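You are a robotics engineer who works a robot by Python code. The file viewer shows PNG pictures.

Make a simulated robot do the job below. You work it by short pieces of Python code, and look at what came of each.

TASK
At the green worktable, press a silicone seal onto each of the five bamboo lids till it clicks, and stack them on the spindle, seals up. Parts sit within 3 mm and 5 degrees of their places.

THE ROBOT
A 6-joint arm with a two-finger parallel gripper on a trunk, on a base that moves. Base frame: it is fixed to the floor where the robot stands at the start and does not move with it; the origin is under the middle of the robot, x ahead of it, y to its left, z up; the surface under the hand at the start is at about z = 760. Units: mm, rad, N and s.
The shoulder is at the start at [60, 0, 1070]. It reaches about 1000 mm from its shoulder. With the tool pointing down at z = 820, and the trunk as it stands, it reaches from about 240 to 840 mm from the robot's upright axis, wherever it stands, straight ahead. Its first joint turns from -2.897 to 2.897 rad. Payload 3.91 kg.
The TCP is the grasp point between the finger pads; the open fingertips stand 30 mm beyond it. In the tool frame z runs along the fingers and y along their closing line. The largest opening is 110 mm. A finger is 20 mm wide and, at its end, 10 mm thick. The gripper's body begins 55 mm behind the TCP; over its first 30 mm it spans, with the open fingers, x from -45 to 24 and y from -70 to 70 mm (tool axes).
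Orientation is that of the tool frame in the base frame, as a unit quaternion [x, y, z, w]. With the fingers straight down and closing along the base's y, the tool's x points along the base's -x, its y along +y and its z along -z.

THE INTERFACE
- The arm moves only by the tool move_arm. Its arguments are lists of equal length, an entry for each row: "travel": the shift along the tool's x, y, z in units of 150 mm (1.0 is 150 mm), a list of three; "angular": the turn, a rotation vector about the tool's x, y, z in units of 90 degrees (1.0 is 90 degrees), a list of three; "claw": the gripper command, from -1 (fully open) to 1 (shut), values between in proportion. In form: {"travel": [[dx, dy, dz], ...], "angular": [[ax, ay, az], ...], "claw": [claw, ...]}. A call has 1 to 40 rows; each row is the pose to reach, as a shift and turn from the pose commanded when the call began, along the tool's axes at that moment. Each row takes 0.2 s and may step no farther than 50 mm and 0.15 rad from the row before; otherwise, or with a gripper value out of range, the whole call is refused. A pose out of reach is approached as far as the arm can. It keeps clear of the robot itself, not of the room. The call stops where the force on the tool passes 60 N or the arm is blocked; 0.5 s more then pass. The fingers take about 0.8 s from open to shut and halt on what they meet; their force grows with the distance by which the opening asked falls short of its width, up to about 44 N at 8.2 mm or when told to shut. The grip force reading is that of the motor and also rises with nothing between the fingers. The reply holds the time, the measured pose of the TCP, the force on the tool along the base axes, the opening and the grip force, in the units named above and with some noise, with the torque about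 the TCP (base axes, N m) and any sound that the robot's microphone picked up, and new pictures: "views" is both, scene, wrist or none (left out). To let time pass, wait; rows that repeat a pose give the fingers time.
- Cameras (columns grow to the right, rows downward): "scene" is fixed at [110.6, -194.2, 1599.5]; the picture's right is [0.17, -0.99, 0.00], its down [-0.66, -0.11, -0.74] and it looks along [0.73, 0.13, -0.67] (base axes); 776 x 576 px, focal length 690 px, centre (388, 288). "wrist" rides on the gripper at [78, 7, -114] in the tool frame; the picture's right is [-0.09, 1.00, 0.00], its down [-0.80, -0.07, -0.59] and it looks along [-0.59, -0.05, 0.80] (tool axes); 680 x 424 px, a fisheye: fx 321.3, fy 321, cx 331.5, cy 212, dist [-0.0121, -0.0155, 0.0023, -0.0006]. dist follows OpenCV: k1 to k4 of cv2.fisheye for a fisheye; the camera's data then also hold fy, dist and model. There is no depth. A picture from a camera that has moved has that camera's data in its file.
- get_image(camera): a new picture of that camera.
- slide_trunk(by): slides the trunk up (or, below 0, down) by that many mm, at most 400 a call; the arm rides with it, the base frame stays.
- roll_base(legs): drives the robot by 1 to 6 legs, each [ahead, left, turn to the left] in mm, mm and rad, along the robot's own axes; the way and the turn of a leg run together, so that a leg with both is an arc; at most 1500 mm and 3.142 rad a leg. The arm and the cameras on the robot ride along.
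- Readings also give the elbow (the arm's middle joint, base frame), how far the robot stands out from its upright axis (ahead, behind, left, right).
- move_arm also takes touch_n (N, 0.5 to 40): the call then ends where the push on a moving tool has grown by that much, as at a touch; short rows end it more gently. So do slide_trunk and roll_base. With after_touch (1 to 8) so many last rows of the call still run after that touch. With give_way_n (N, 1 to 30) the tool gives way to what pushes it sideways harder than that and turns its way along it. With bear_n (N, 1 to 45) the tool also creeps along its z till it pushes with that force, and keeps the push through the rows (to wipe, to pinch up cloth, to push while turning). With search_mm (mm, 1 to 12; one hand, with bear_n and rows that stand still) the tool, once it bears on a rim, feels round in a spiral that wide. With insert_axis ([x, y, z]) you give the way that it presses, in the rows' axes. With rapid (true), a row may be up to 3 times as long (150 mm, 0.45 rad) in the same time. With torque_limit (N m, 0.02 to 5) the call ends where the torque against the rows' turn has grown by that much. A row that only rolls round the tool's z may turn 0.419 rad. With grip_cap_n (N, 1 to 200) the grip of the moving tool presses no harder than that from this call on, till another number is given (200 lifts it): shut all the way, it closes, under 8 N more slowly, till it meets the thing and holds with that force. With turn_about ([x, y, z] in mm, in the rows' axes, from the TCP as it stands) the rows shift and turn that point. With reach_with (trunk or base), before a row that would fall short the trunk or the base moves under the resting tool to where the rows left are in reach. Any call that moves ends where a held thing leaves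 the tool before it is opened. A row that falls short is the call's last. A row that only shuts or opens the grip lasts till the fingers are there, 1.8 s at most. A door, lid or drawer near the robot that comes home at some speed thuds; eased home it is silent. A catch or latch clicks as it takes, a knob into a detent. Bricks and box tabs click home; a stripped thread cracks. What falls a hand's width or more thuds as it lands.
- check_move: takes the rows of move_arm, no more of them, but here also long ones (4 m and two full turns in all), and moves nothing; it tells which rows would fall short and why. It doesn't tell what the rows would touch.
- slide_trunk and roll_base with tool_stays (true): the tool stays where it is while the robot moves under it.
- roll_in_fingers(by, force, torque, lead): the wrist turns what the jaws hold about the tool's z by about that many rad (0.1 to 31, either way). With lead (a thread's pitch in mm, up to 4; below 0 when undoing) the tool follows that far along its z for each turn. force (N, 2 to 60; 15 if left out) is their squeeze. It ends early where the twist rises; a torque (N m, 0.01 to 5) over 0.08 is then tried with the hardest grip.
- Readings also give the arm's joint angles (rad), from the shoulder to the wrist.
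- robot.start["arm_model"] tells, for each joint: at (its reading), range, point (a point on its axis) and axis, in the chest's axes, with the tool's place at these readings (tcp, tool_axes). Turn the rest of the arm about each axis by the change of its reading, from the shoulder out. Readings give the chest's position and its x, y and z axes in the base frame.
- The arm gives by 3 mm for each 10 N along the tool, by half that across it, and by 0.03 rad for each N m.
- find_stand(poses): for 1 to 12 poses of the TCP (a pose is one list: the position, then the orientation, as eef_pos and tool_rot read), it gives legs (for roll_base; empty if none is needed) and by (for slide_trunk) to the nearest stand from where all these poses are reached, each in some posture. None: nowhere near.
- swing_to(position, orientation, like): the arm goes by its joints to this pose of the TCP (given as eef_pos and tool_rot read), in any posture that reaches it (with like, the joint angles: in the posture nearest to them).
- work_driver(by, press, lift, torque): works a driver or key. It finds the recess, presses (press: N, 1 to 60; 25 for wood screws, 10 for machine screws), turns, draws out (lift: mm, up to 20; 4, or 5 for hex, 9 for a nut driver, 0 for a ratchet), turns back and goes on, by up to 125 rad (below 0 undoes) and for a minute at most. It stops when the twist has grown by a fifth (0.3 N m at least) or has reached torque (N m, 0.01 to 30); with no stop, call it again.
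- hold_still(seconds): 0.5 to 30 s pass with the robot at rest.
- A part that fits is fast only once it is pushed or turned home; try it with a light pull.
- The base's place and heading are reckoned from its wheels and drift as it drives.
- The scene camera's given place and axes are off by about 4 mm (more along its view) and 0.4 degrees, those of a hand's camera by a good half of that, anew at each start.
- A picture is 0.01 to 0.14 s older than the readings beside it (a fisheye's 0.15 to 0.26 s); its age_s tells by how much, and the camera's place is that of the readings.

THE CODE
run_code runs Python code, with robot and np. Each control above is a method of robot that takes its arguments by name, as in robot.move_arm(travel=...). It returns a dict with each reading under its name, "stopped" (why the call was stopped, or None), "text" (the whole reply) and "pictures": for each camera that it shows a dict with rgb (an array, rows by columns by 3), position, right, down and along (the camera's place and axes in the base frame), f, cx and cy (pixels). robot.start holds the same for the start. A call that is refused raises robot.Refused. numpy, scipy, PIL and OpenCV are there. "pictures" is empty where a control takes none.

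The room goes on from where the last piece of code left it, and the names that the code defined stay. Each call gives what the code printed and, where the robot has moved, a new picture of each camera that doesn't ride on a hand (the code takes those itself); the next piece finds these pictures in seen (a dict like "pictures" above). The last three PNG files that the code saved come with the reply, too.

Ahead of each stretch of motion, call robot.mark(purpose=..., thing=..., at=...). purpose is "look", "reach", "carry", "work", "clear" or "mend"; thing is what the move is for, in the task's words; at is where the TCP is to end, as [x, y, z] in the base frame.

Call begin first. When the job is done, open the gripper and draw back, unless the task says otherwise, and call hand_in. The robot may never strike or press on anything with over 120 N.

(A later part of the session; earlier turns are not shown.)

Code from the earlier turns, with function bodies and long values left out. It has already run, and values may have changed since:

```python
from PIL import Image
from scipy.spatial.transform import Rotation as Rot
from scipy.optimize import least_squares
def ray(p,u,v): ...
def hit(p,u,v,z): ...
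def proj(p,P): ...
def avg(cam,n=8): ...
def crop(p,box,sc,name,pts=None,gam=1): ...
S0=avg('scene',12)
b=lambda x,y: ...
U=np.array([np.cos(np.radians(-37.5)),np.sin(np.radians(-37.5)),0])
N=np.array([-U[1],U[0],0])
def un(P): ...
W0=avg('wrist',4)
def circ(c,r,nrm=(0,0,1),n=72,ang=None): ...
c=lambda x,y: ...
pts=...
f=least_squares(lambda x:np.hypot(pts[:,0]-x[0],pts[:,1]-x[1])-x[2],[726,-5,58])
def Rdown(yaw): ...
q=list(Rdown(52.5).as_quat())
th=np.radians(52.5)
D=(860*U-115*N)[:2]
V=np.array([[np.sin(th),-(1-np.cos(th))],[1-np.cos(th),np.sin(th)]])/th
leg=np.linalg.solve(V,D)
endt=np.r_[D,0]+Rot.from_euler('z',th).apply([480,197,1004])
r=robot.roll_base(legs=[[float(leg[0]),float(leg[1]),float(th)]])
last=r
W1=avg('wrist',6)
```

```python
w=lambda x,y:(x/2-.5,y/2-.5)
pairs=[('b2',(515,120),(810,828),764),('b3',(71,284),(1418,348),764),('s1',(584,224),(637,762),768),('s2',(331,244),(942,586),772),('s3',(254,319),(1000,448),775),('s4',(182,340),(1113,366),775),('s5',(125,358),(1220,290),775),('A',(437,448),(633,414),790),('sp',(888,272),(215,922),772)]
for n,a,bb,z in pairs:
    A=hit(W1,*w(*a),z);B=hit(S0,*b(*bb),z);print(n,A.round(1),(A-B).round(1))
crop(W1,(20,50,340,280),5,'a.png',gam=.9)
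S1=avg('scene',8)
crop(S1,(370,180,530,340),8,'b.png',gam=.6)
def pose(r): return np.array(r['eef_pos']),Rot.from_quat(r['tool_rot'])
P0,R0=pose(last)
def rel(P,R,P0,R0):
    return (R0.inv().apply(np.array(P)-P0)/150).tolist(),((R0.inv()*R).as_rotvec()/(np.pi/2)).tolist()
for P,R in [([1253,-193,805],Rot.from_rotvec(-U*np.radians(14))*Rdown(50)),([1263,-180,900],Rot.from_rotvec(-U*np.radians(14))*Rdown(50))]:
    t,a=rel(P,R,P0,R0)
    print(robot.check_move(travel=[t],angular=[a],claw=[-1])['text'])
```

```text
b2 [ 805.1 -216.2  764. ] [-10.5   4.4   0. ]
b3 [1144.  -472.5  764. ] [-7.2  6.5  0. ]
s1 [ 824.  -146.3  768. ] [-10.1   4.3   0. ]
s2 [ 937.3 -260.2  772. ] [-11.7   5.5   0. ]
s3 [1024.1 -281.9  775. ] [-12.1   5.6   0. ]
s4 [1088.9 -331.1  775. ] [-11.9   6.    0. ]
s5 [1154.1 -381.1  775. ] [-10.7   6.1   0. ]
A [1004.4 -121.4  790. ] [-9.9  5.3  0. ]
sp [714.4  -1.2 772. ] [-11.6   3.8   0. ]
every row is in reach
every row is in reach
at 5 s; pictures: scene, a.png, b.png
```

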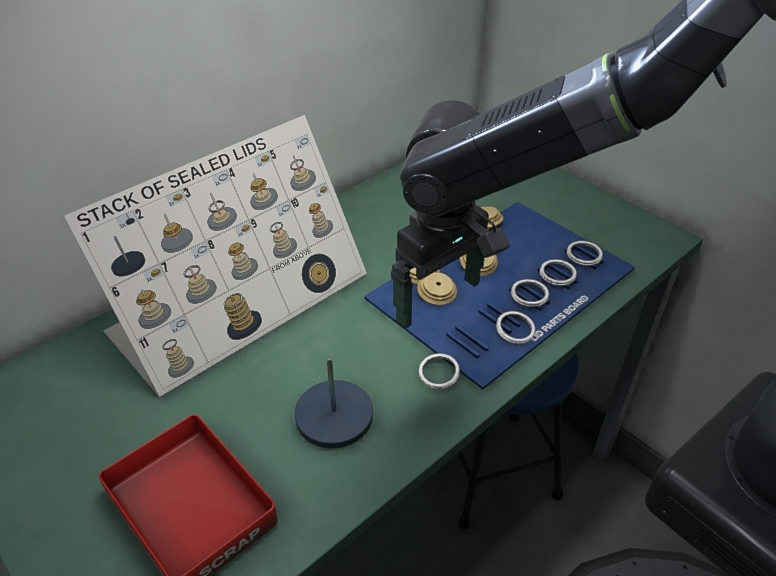

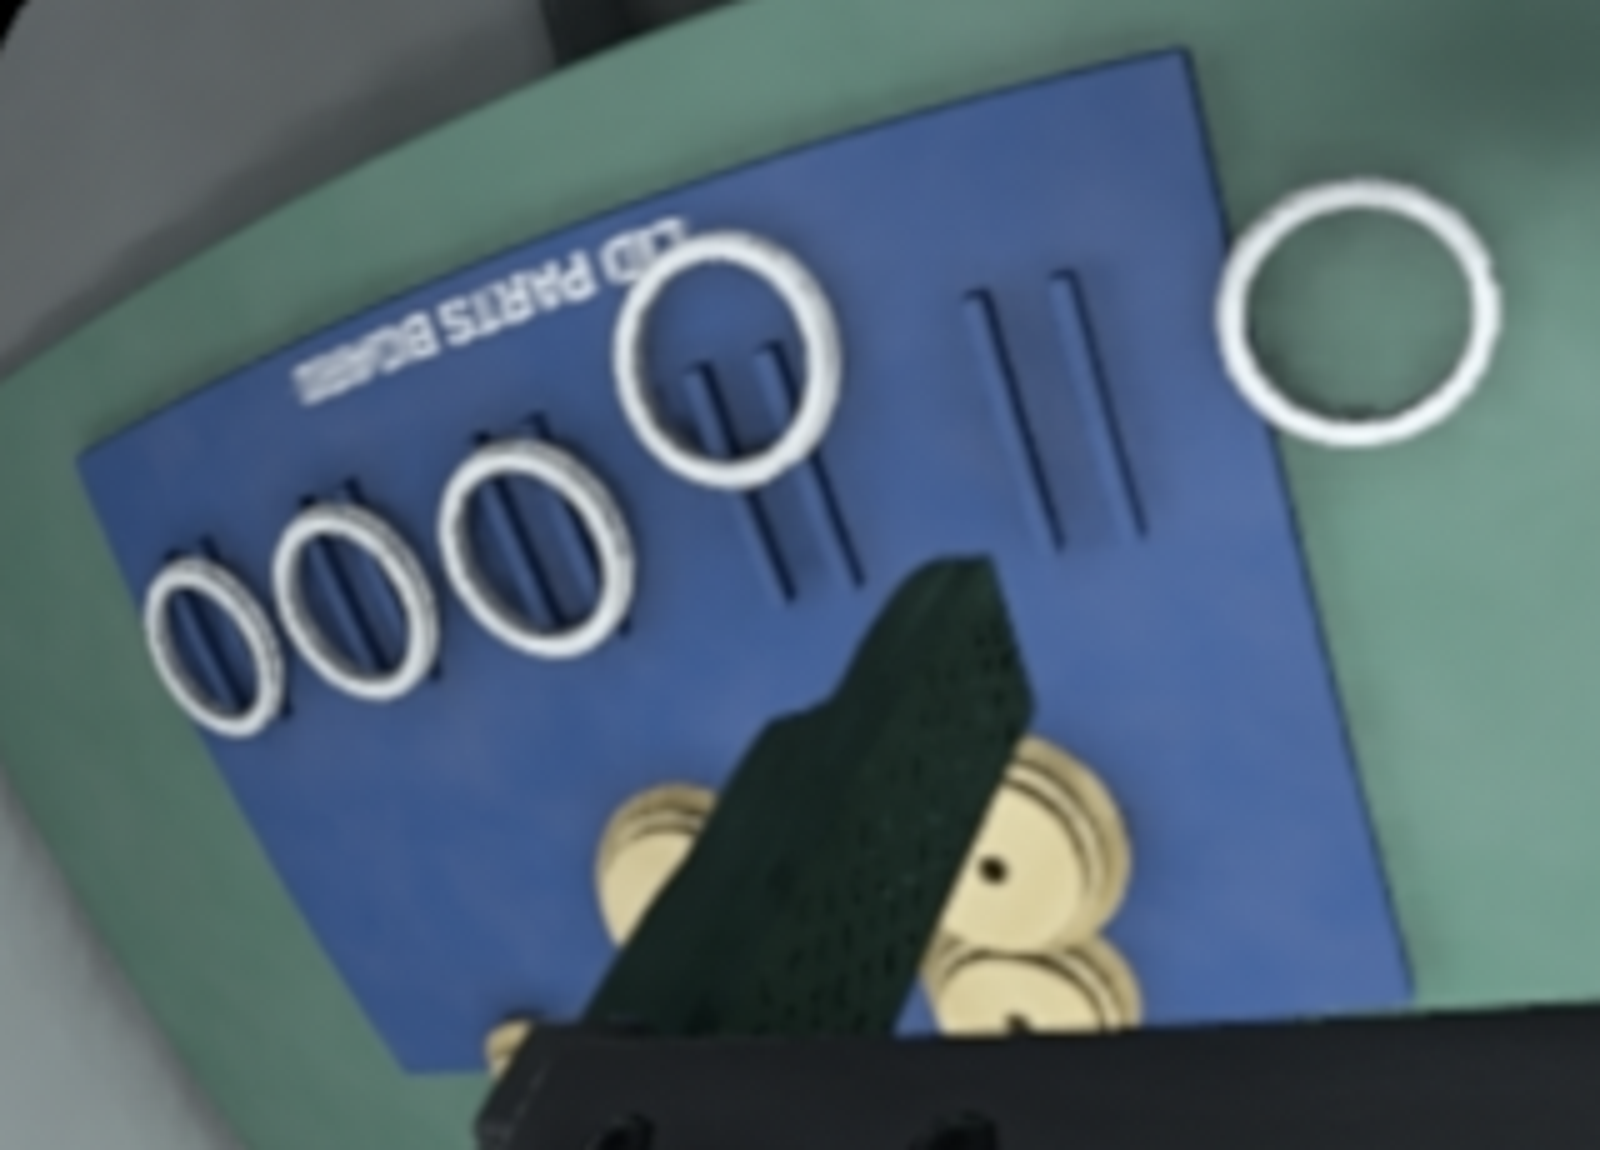

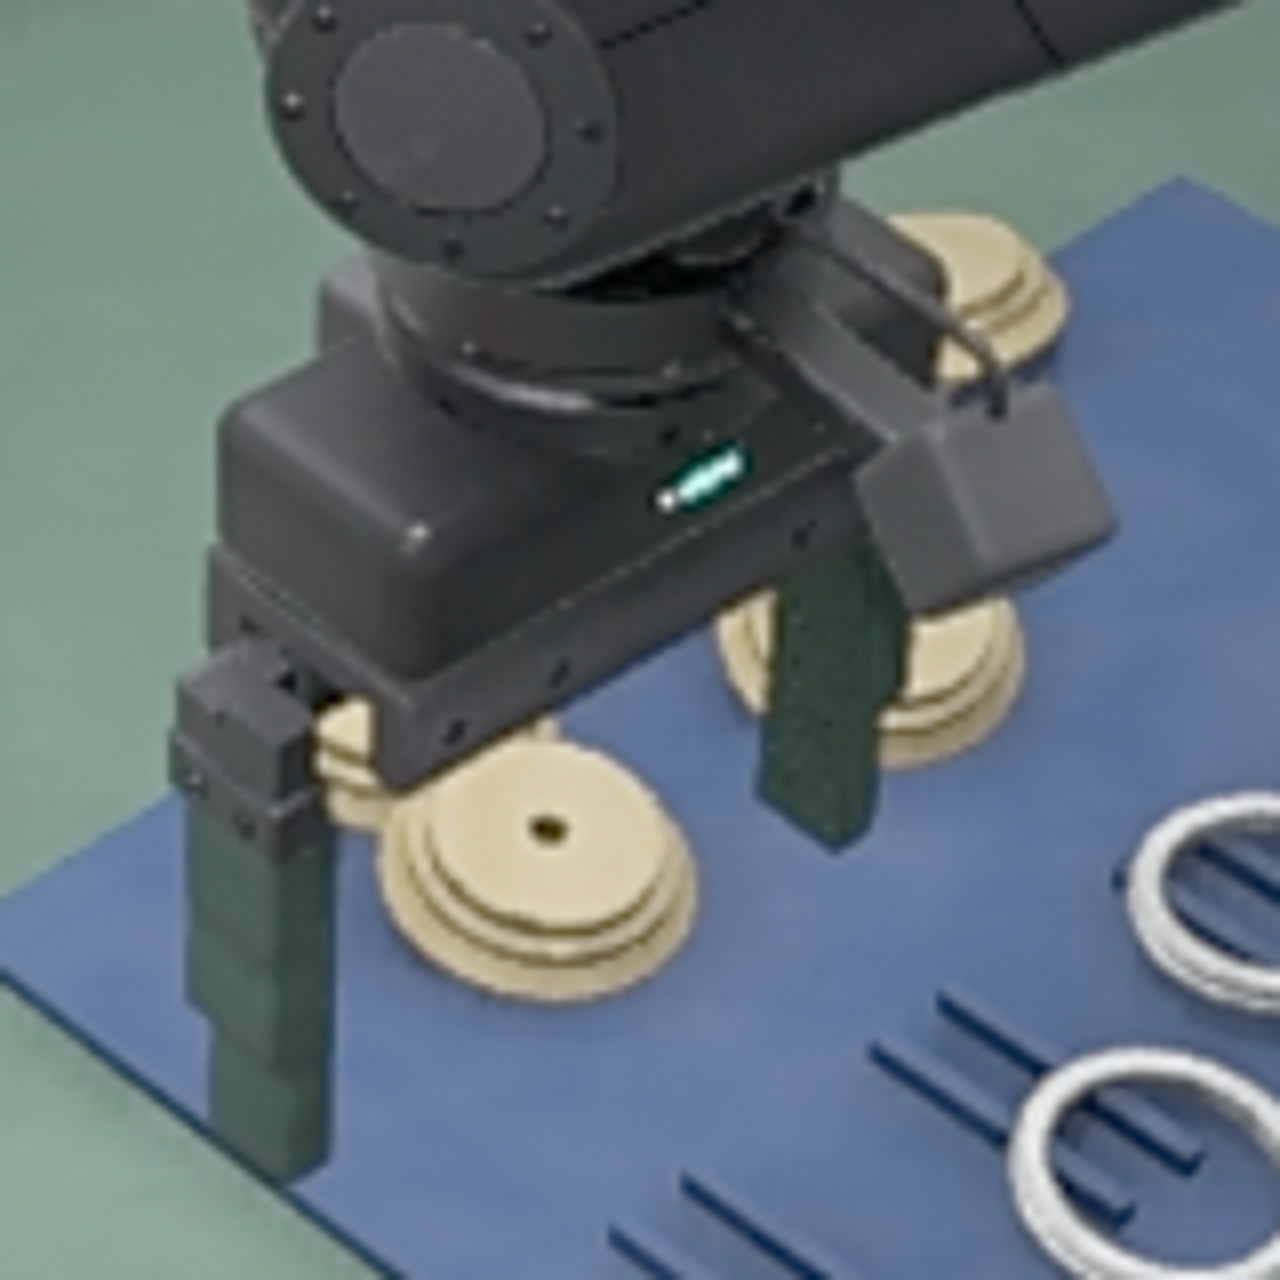

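```python
print([robot.get_image(camera='wrist')['pictures']['wrist']['position'] for i in range(3)])
from scipy.spatial.transform import Slerp
OFF=np.array([-11,5.3,0])
CMD=[P0.copy(),R0]; CLAW=[-1.0]
def claw_of(wd): return float(np.clip(1-2*wd/110.,-1,1))
def show(r):
    print({k:r.get(k) for k in ('stopped','time','eef_pos','tool_rot','contact_force','wrist_torque','width','gripper_force')})
    ex=[l for l in r['text'].split('\n') if l.split(':')[0] not in ('time','eef_pos','tool_rot','contact_force','wrist_torque','width','gripper_force','joint angles','elbow','trunk travel left (down, up)','robot x, y, heading','stands out','chest position','chest axes')]
    if ex: print('   ',ex)
def send(rows,check=False,**kw):
    global last
    T=[];A=[];C=[]
    for P,R,cl in rows:
        t,a=rel(P,R,*CMD);T.append(t);A.append(a);C.append(float(cl))
    if check: return robot.check_move(travel=T,angular=A,claw=C)['text']
    r=robot.move_arm(travel=T,angular=A,claw=C,**kw);last=r
    CLAW[0]=rows[-1][2]
    if r['stopped'] or 'bear_n' in kw or 'give_way_n' in kw:
        CMD[0]=np.array(r['eef_pos']);CMD[1]=rows[-1][1]
    else:
        CMD[0]=np.array(rows[-1][0],float);CMD[1]=rows[-1][1]
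    show(r);return r
def path(wps,R1=None,cl=None,step=40,rad=30,rspan=(0,1),astep=.12,end=6):
    # smooth path through waypoints with rounded corners, eased at both ends
    pts=[CMD[0]]+[np.array(x,float) for x in wps];R_0=CMD[1];R1=R_0 if R1 is None else R1
    cl=CLAW[0] if cl is None else cl
    d=[pts[0]]
    for i in range(1,len(pts)-1):
        a,m,e=pts[i-1],pts[i],pts[i+1]
        la=np.linalg.norm(a-m);le=np.linalg.norm(e-m)
        p0=m+(a-m)/la*min(rad,la*.5);p1=m+(e-m)/le*min(rad,le*.5)
        d+=[(1-t)**2*p0+2*t*(1-t)*m+t*t*p1 for t in np.linspace(0,1,12)]
    d.append(pts[-1]);d=np.array(d)
    s=np.r_[0,np.cumsum(np.linalg.norm(np.diff(d,axis=0),axis=1)+1e-9)];L=s[-1]
    sl=Slerp([0,1],Rot.concatenate([R_0,R1]));ang=(R_0.inv()*R1).magnitude()
    for n in range(1,41):
        wt=np.array([min(step,end*2.2**i*1.5,end*2.2**(n-1-i)) for i in range(n)])
        fr=np.cumsum(wt)/wt.sum();fa=np.clip((fr-rspan[0])/(rspan[1]-rspan[0]),0,1)
        if wt.sum()>=L and np.max(np.diff(np.r_[0,fa]))*ang<=astep: break
    return [(np.array([np.interp(f*L,s,d[:,k]) for k in range(3)]),sl(min(g,1.)),CLAW[0]+(cl-CLAW[0])*min(1,f*1.3)) for f,g in zip(fr,fa)]
def Rn(nrm,yaw):
    nrm=np.array(nrm,float);nrm/=np.linalg.norm(nrm)
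    ax=np.cross([0,0,1],nrm);sn=np.linalg.norm(ax)
    return (Rot.from_rotvec(ax/sn*np.arcsin(sn)) if sn>1e-9 else Rot.identity())*Rdown(yaw)
def nv(tilt,az): 
    t,a=np.radians([tilt,az]);return np.array([np.sin(t)*np.cos(a),np.sin(t)*np.sin(a),np.cos(t)])
def mark(p,t,at): robot.mark(purpose=p,thing=t,at=[float(x) for x in at])
# rough tilt of the lids from the scene picture (top face outline)
a_=lambda x,y:(390+x/10-.5,195+y/10-.5)
def fitc(cams_pts,x0,r=None,z=None):
    def res(x):
        nrm=np.array([x[3],x[4],1]);nrm/=np.linalg.norm(nrm);out=[]
        for p,pp in cams_pts:
            for q in pp:
                d=ray(p,*q);o=p['position'];X=o+d*((x[:3]-o)@nrm)/(d@nrm)
                out.append(np.linalg.norm(X-x[:3])-x[5])
        if r: out.append((x[5]-r)*10)
        if z: out.append((x[2]-z)*10)
        return out
    f=least_squares(res,x0);x=f.x
    print(x[:3].round(1),'r',x[5].round(2),'tilt',np.degrees(np.arctan(np.hypot(x[3],x[4]))).round(1),'az',np.degrees(np.arctan2(x[4],x[3])).round(0),'rms',np.std(f.fun).round(2));return x
fitc([(S0,[a_(*q) for q in [(165,705),(200,765),(310,800),(410,765),(446,700),(400,632),(300,605),(210,632)]])],[1065,-88,785,0,0,25],z=785)
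fitc([(S0,[a_(*q) for q in [(340,880),(385,965),(500,1002),(600,965),(632,895),(580,808),(475,775),(380,805)]])],[1015,-126,790,0,0,25],z=790)
fitc([(S0,[a_(*q) for q in [(765,590),(810,680),(920,718),(1015,680),(1044,610),(995,520),(895,487),(805,515)]])],[1105,-193,790,0,0,25],z=790)
fitc([(S0,[a_(*q) for q in [(820,195),(850,228),(925,240),(1030,215),(1076,160),(1040,123),(970,113),(870,137)]])],[1250,-193,785,0,0,25],z=785)
```

```text
[array([ 709.6, -195.5, 1118.4]), array([ 709.6, -195.5, 1118.4]), array([ 709.6, -195.5, 1118.4])]
[1064.2  -88.5  785. ] r 25.37 tilt 4.0 az 164.0 rms 0.16
[1013.8 -127.3  790. ] r 25.62 tilt 9.2 az -159.0 rms 0.04
[1105.3 -194.   790. ] r 25.65 tilt 16.3 az -167.0 rms 0.05
[1246.1 -192.7  785. ] r 25.46 tilt 13.9 az 63.0 rms 0.06
at 5 s; pictures: none, as the robot has not moved
```

```python
nA=nv(12,-145);PA=np.array([1003,-122,790.])
tg=PA+85*nA
mark('reach','bamboo lid',tg)
rows=path([tg],Rn(nA,38),claw_of(95));print(len(rows))
r=send(rows)
import time
VW={}
def look(name,n=6):
    time.sleep(.4)
    q=avg('wrist',n);q['cmd']=(CMD[0].copy(),CMD[1]);q['meas']=pose(last);q['width']=last['width'];VW[name]=q
    print('meas-cmd',(q['meas'][0]-CMD[0]).round(1),np.degrees((q['meas'][1]*CMD[1].inv()).as_rotvec()).round(2))
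    return q
W1['cmd']=(P0,R0);W1['meas']=(P0,R0);VW['W1']=W1
W2=look('W2')
crop(W2,(0,0,680,424),2,'a.png');crop(W2,(230,30,430,250),6,'b.png',gam=1.5)
```

```text
10
{'stopped': None, 'time': 7.8, 'eef_pos': [988.2, -132.9, 876.0], 'tool_rot': [-0.325, 0.94, 0.029, 0.101], 'contact_force': [-1.2, 0.3, -0.7], 'wrist_torque': [0.0, 0.0, 0.0], 'width': 94.9, 'gripper_force': 0.0}
    ["joints allow a turn about the tool's z of: [2.443, -3.491]"]
meas-cmd [-0.3 -0.8  2.9] [ 0.03 -0.06  0.14]
at 8 s; pictures: scene, a.png, b.png
```

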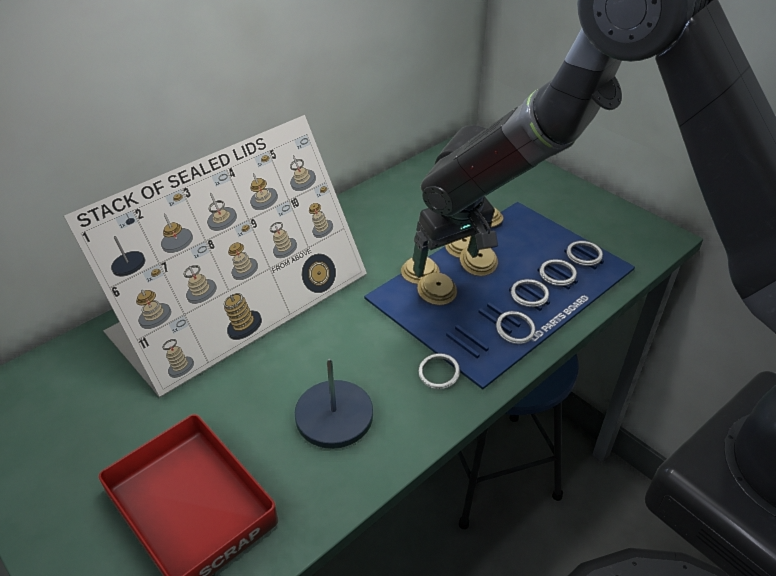

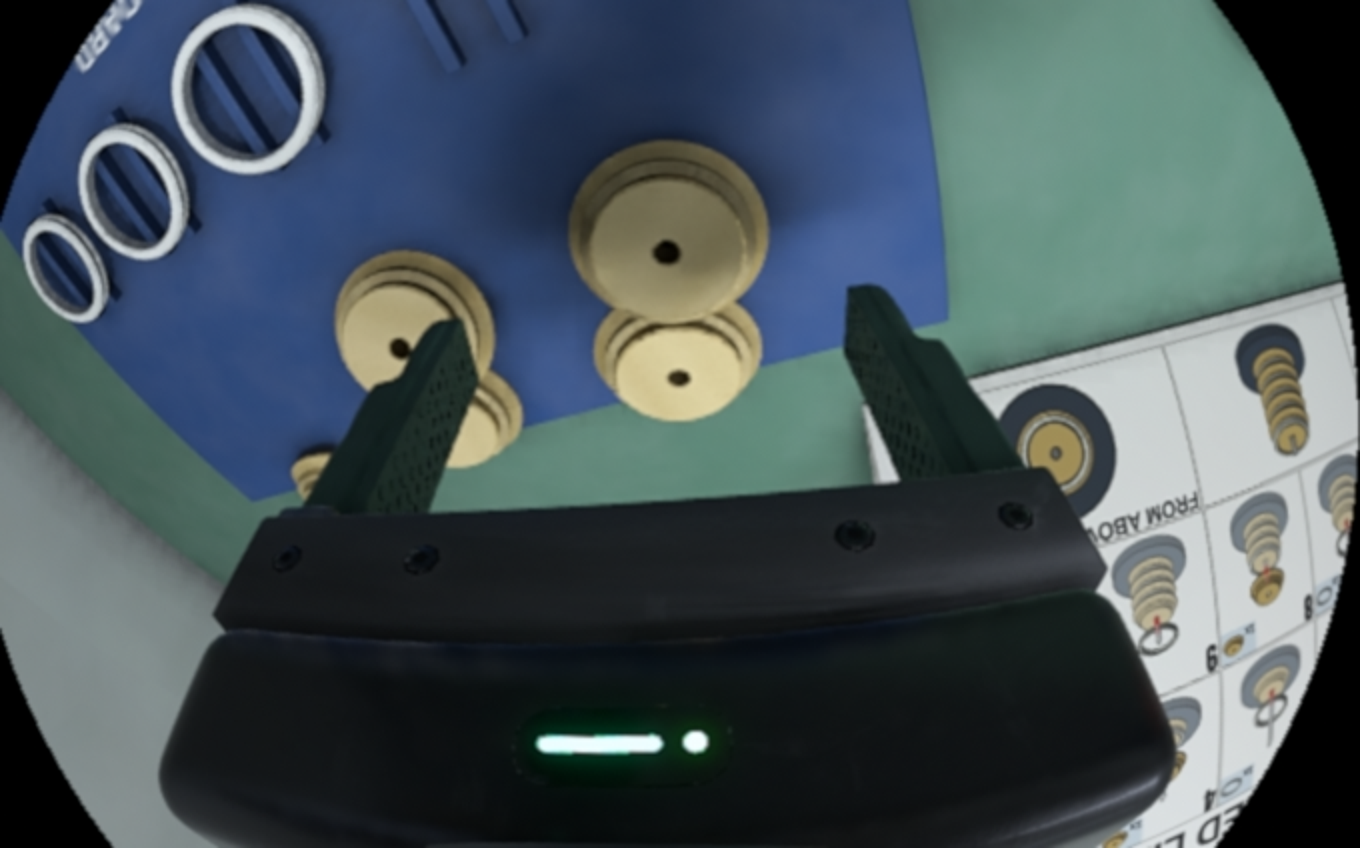

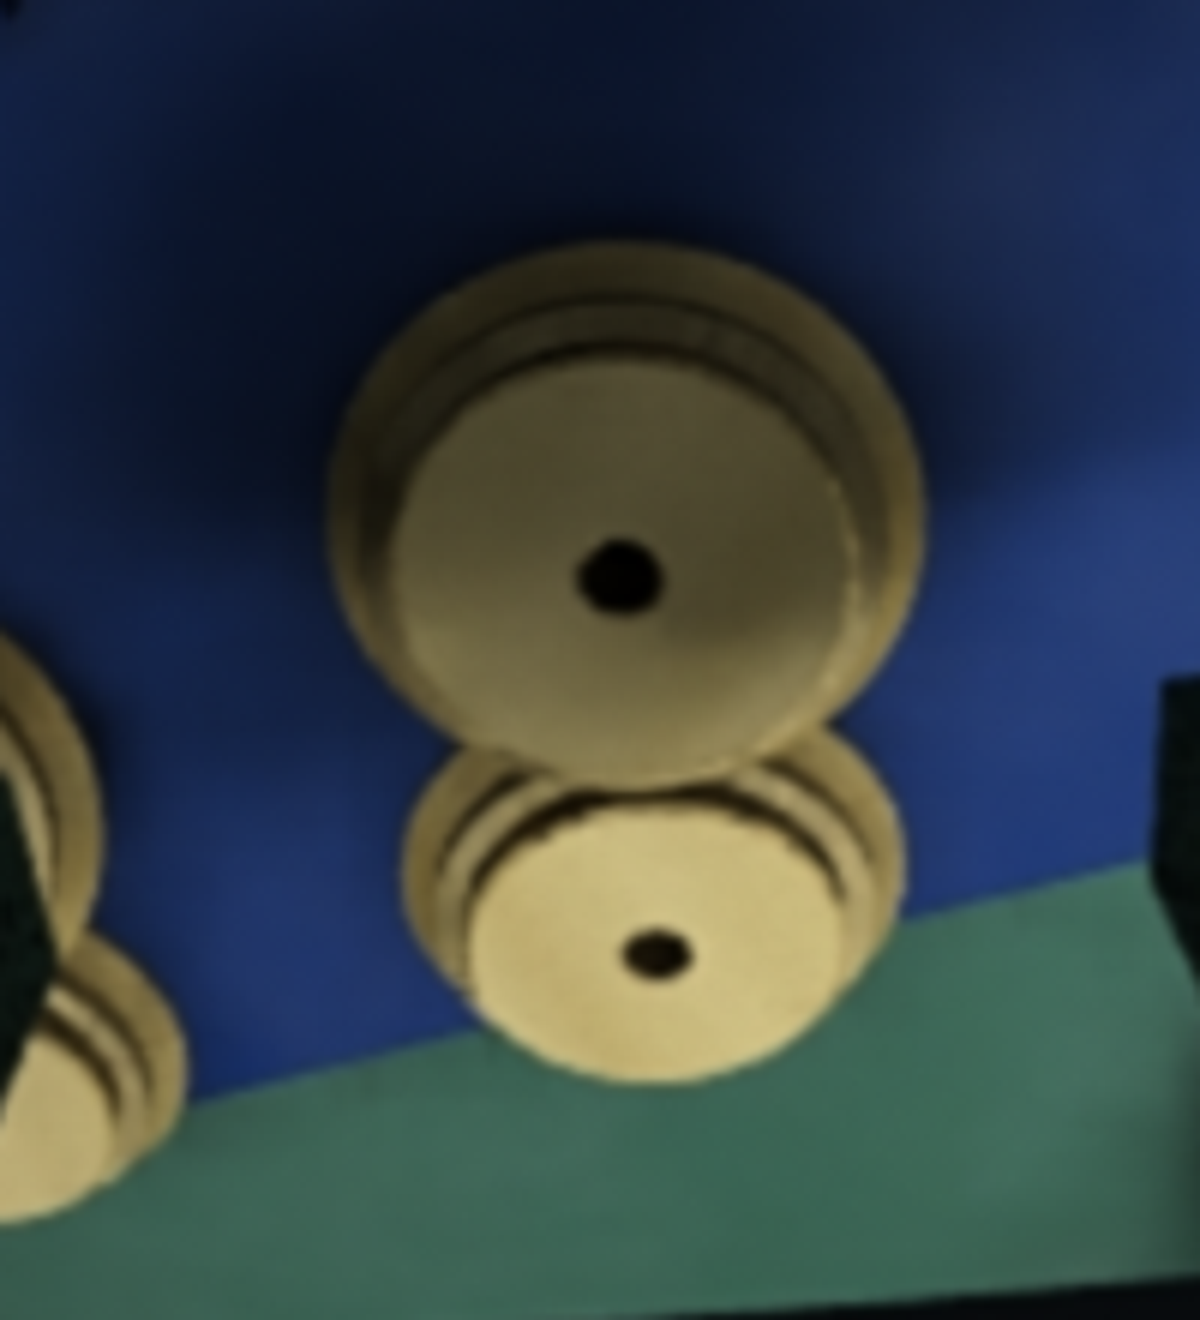

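```python
print({k:v for k,v in W2.items() if k in('position','right','down','along')})
W2b=avg('wrist',16);W2['rgb']=W2b['rgb'];print(W2b['position'])
crop(W2,(275,60,395,220),9,'a.png',gam=1.0)
crop(W2,(490,150,680,370),6,'b.png',gam=1.0)
crop(W2,(0,0,270,220),5,'c.png',gam=1.0)
```

```text
{'position': array([ 904.5, -187.9,  971. ]), 'right': array([-0.5457,  0.8379,  0.006 ]), 'down': array([0.5591, 0.3587, 0.7474]), 'along': array([ 0.6242,  0.4113, -0.6643])}
[ 904.5 -187.9  971. ]
at 8 s; pictures: a.png, b.png, c.png
```

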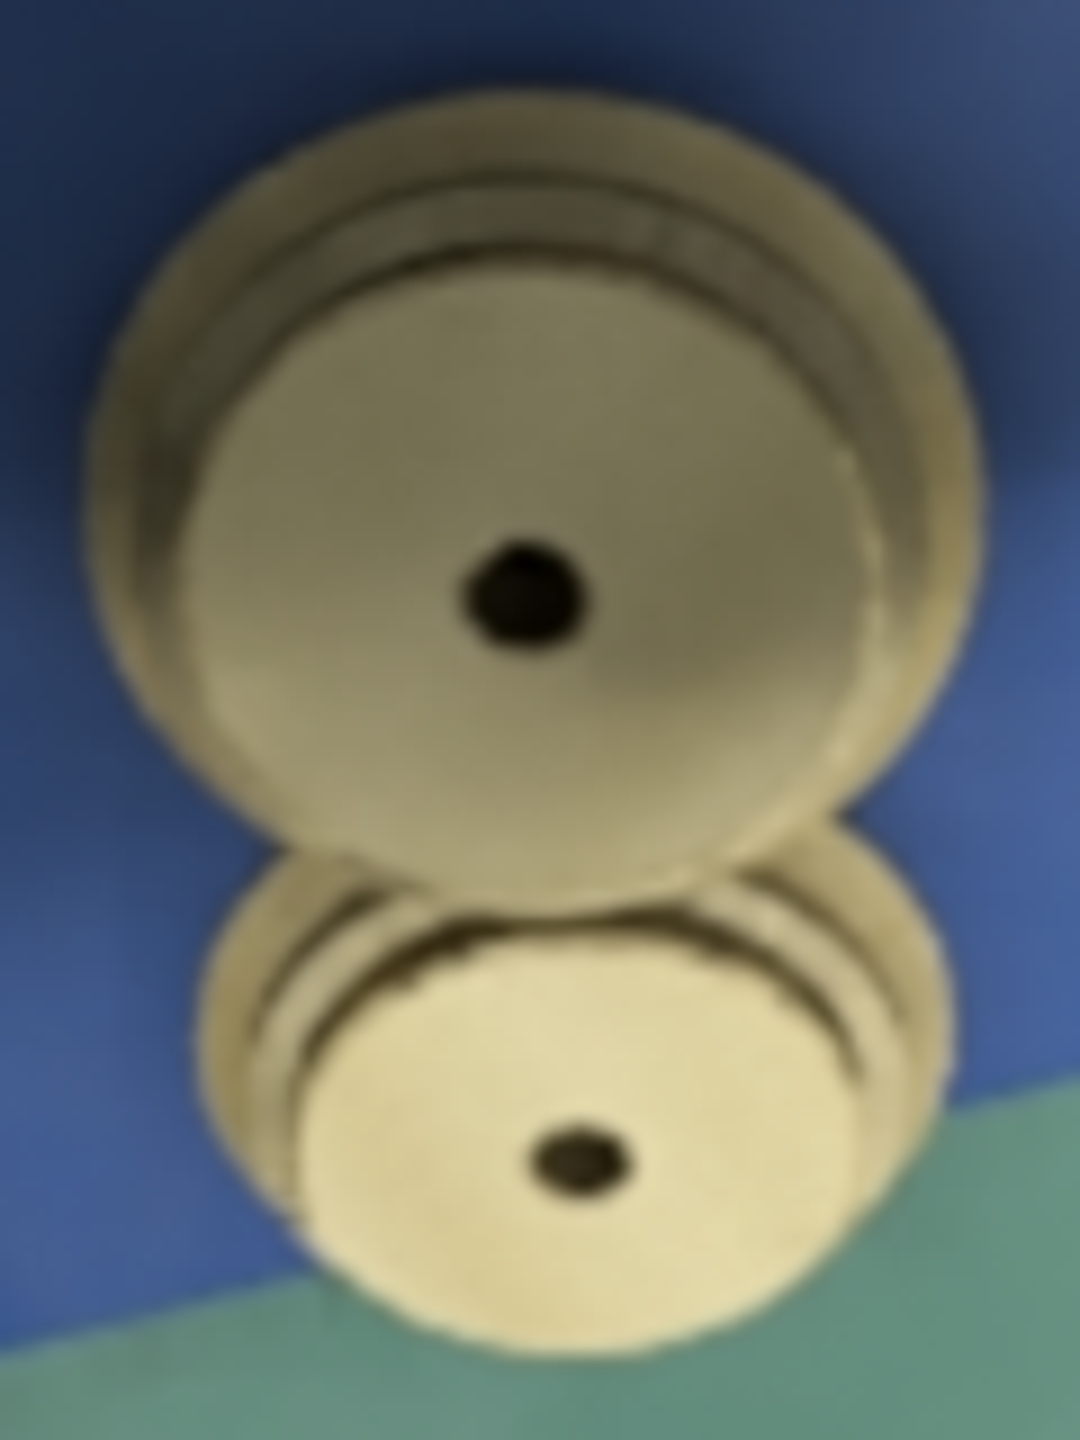

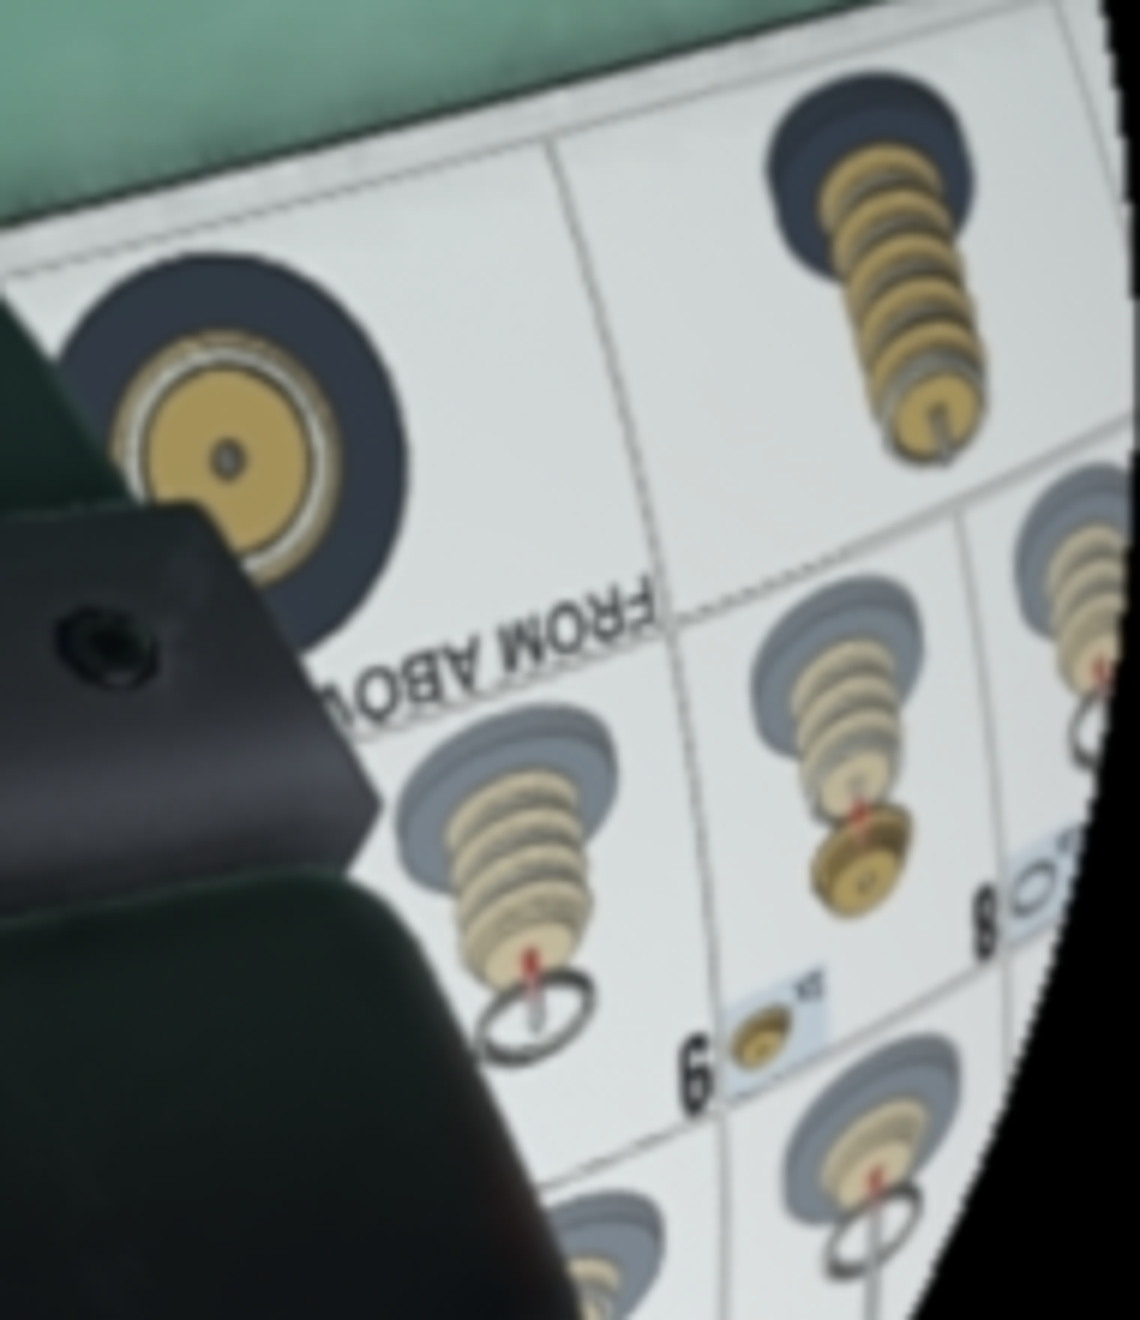

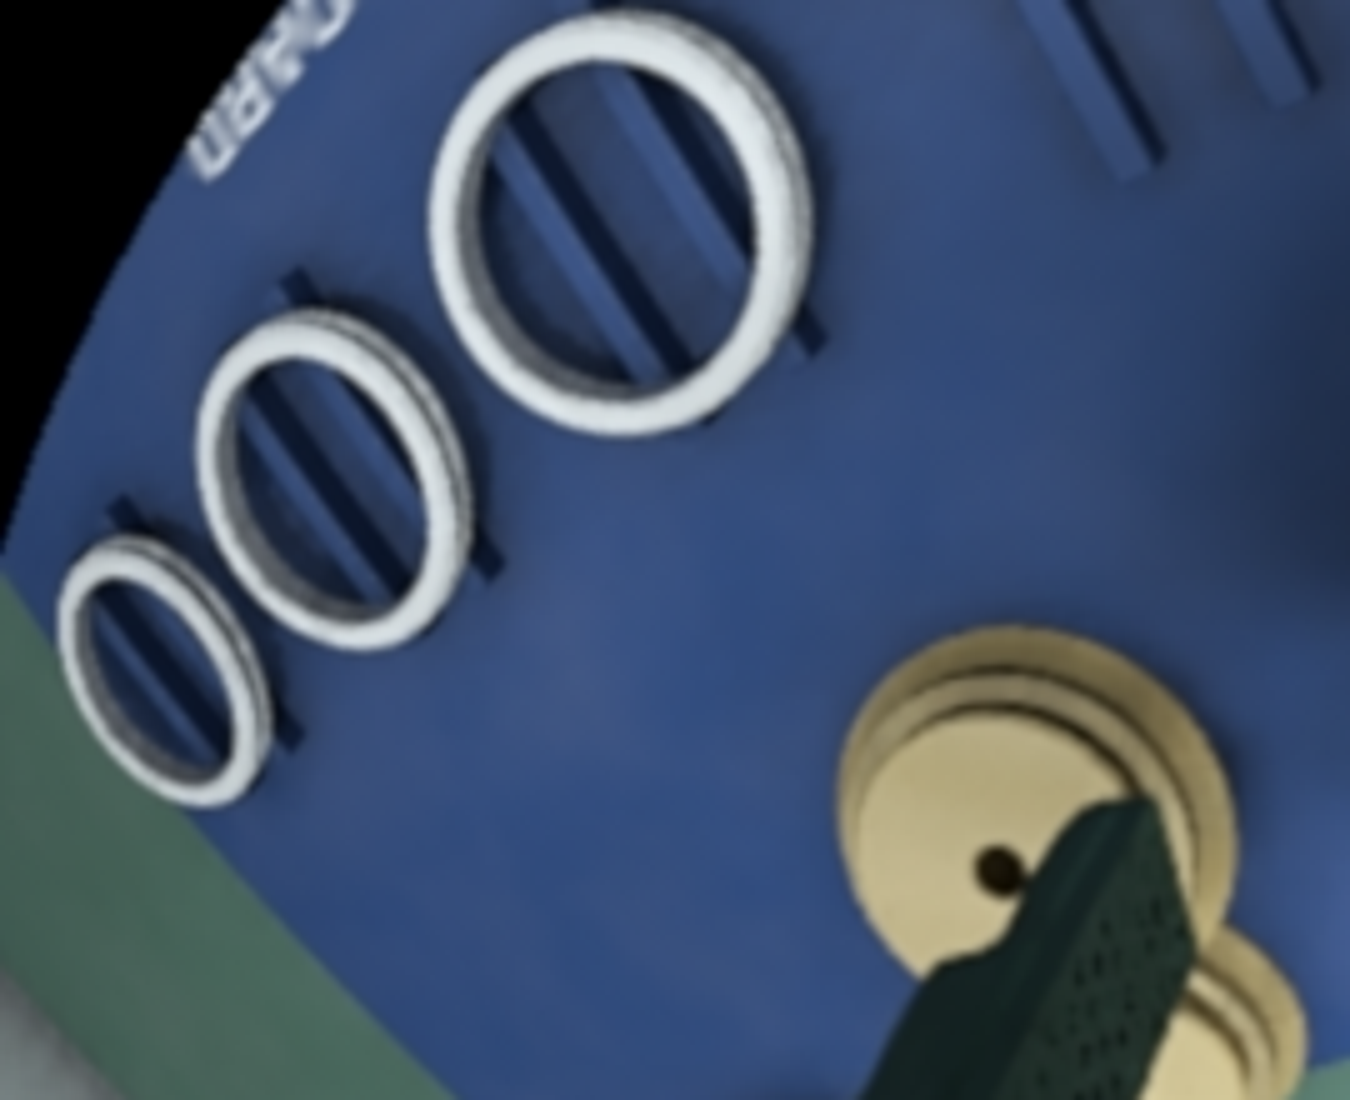

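```python
def camR(p): 
    M=np.stack([p['right'],p['down'],p['along']],1);return Rot.from_matrix(M)
W0['meas']=(np.array([480.2,197.4,1004.3]),Rot.from_quat([0,1,0,0]))
for q in (W0,W1,W2):
    P,R=q['meas'];print(R.inv().apply(q['position']-P).round(1),(R.inv()*camR(q)).as_matrix().T.round(4).tolist())
RC0=Rot.concatenate([q['meas'][1].inv()*camR(q) for q in (W0,W1,W2)]).mean();TC0=np.array([78,7,-114.])
def mkcam(base,pos,R):
    M=R.as_matrix();q={k:base[k] for k in ('f','cx','cy','fy','dist','model','rgb') if k in base}
    q.update(position=np.array(pos),right=M[:,0],down=M[:,1],along=M[:,2]);return q
ims=[]
for q,wd in ((W1,110),(W2,95)):
    ct=mkcam(q,TC0,RC0)
    pts=[proj(ct,[[sx*10,sy*wd/2,z] for z in np.arange(-30,30.1,2)]) for sx in(1,-1) for sy in (1,-1)]
    ims.append(np.hstack([crop(q,(170,145,260,235),8,None,pts,.5),crop(q,(405,125,495,215),8,None,pts,.5)]))
Image.fromarray(np.vstack(ims)).save('a.png')
```

```text
[  77.2    7.4 -112.3] [[-0.0884, 0.9961, 0.0026], [-0.8025, -0.0697, -0.5926], [-0.5901, -0.0544, 0.8055]]
[  77.6    6.2 -114.8] [[-0.0863, 0.9963, -0.0021], [-0.8004, -0.0706, -0.5952], [-0.5932, -0.0497, 0.8035]]
[  77.8    7.3 -113.8] [[-0.0889, 0.996, 0.0015], [-0.8026, -0.0707, -0.5923], [-0.5898, -0.0538, 0.8057]]
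at 8 s; pictures: a.png
```

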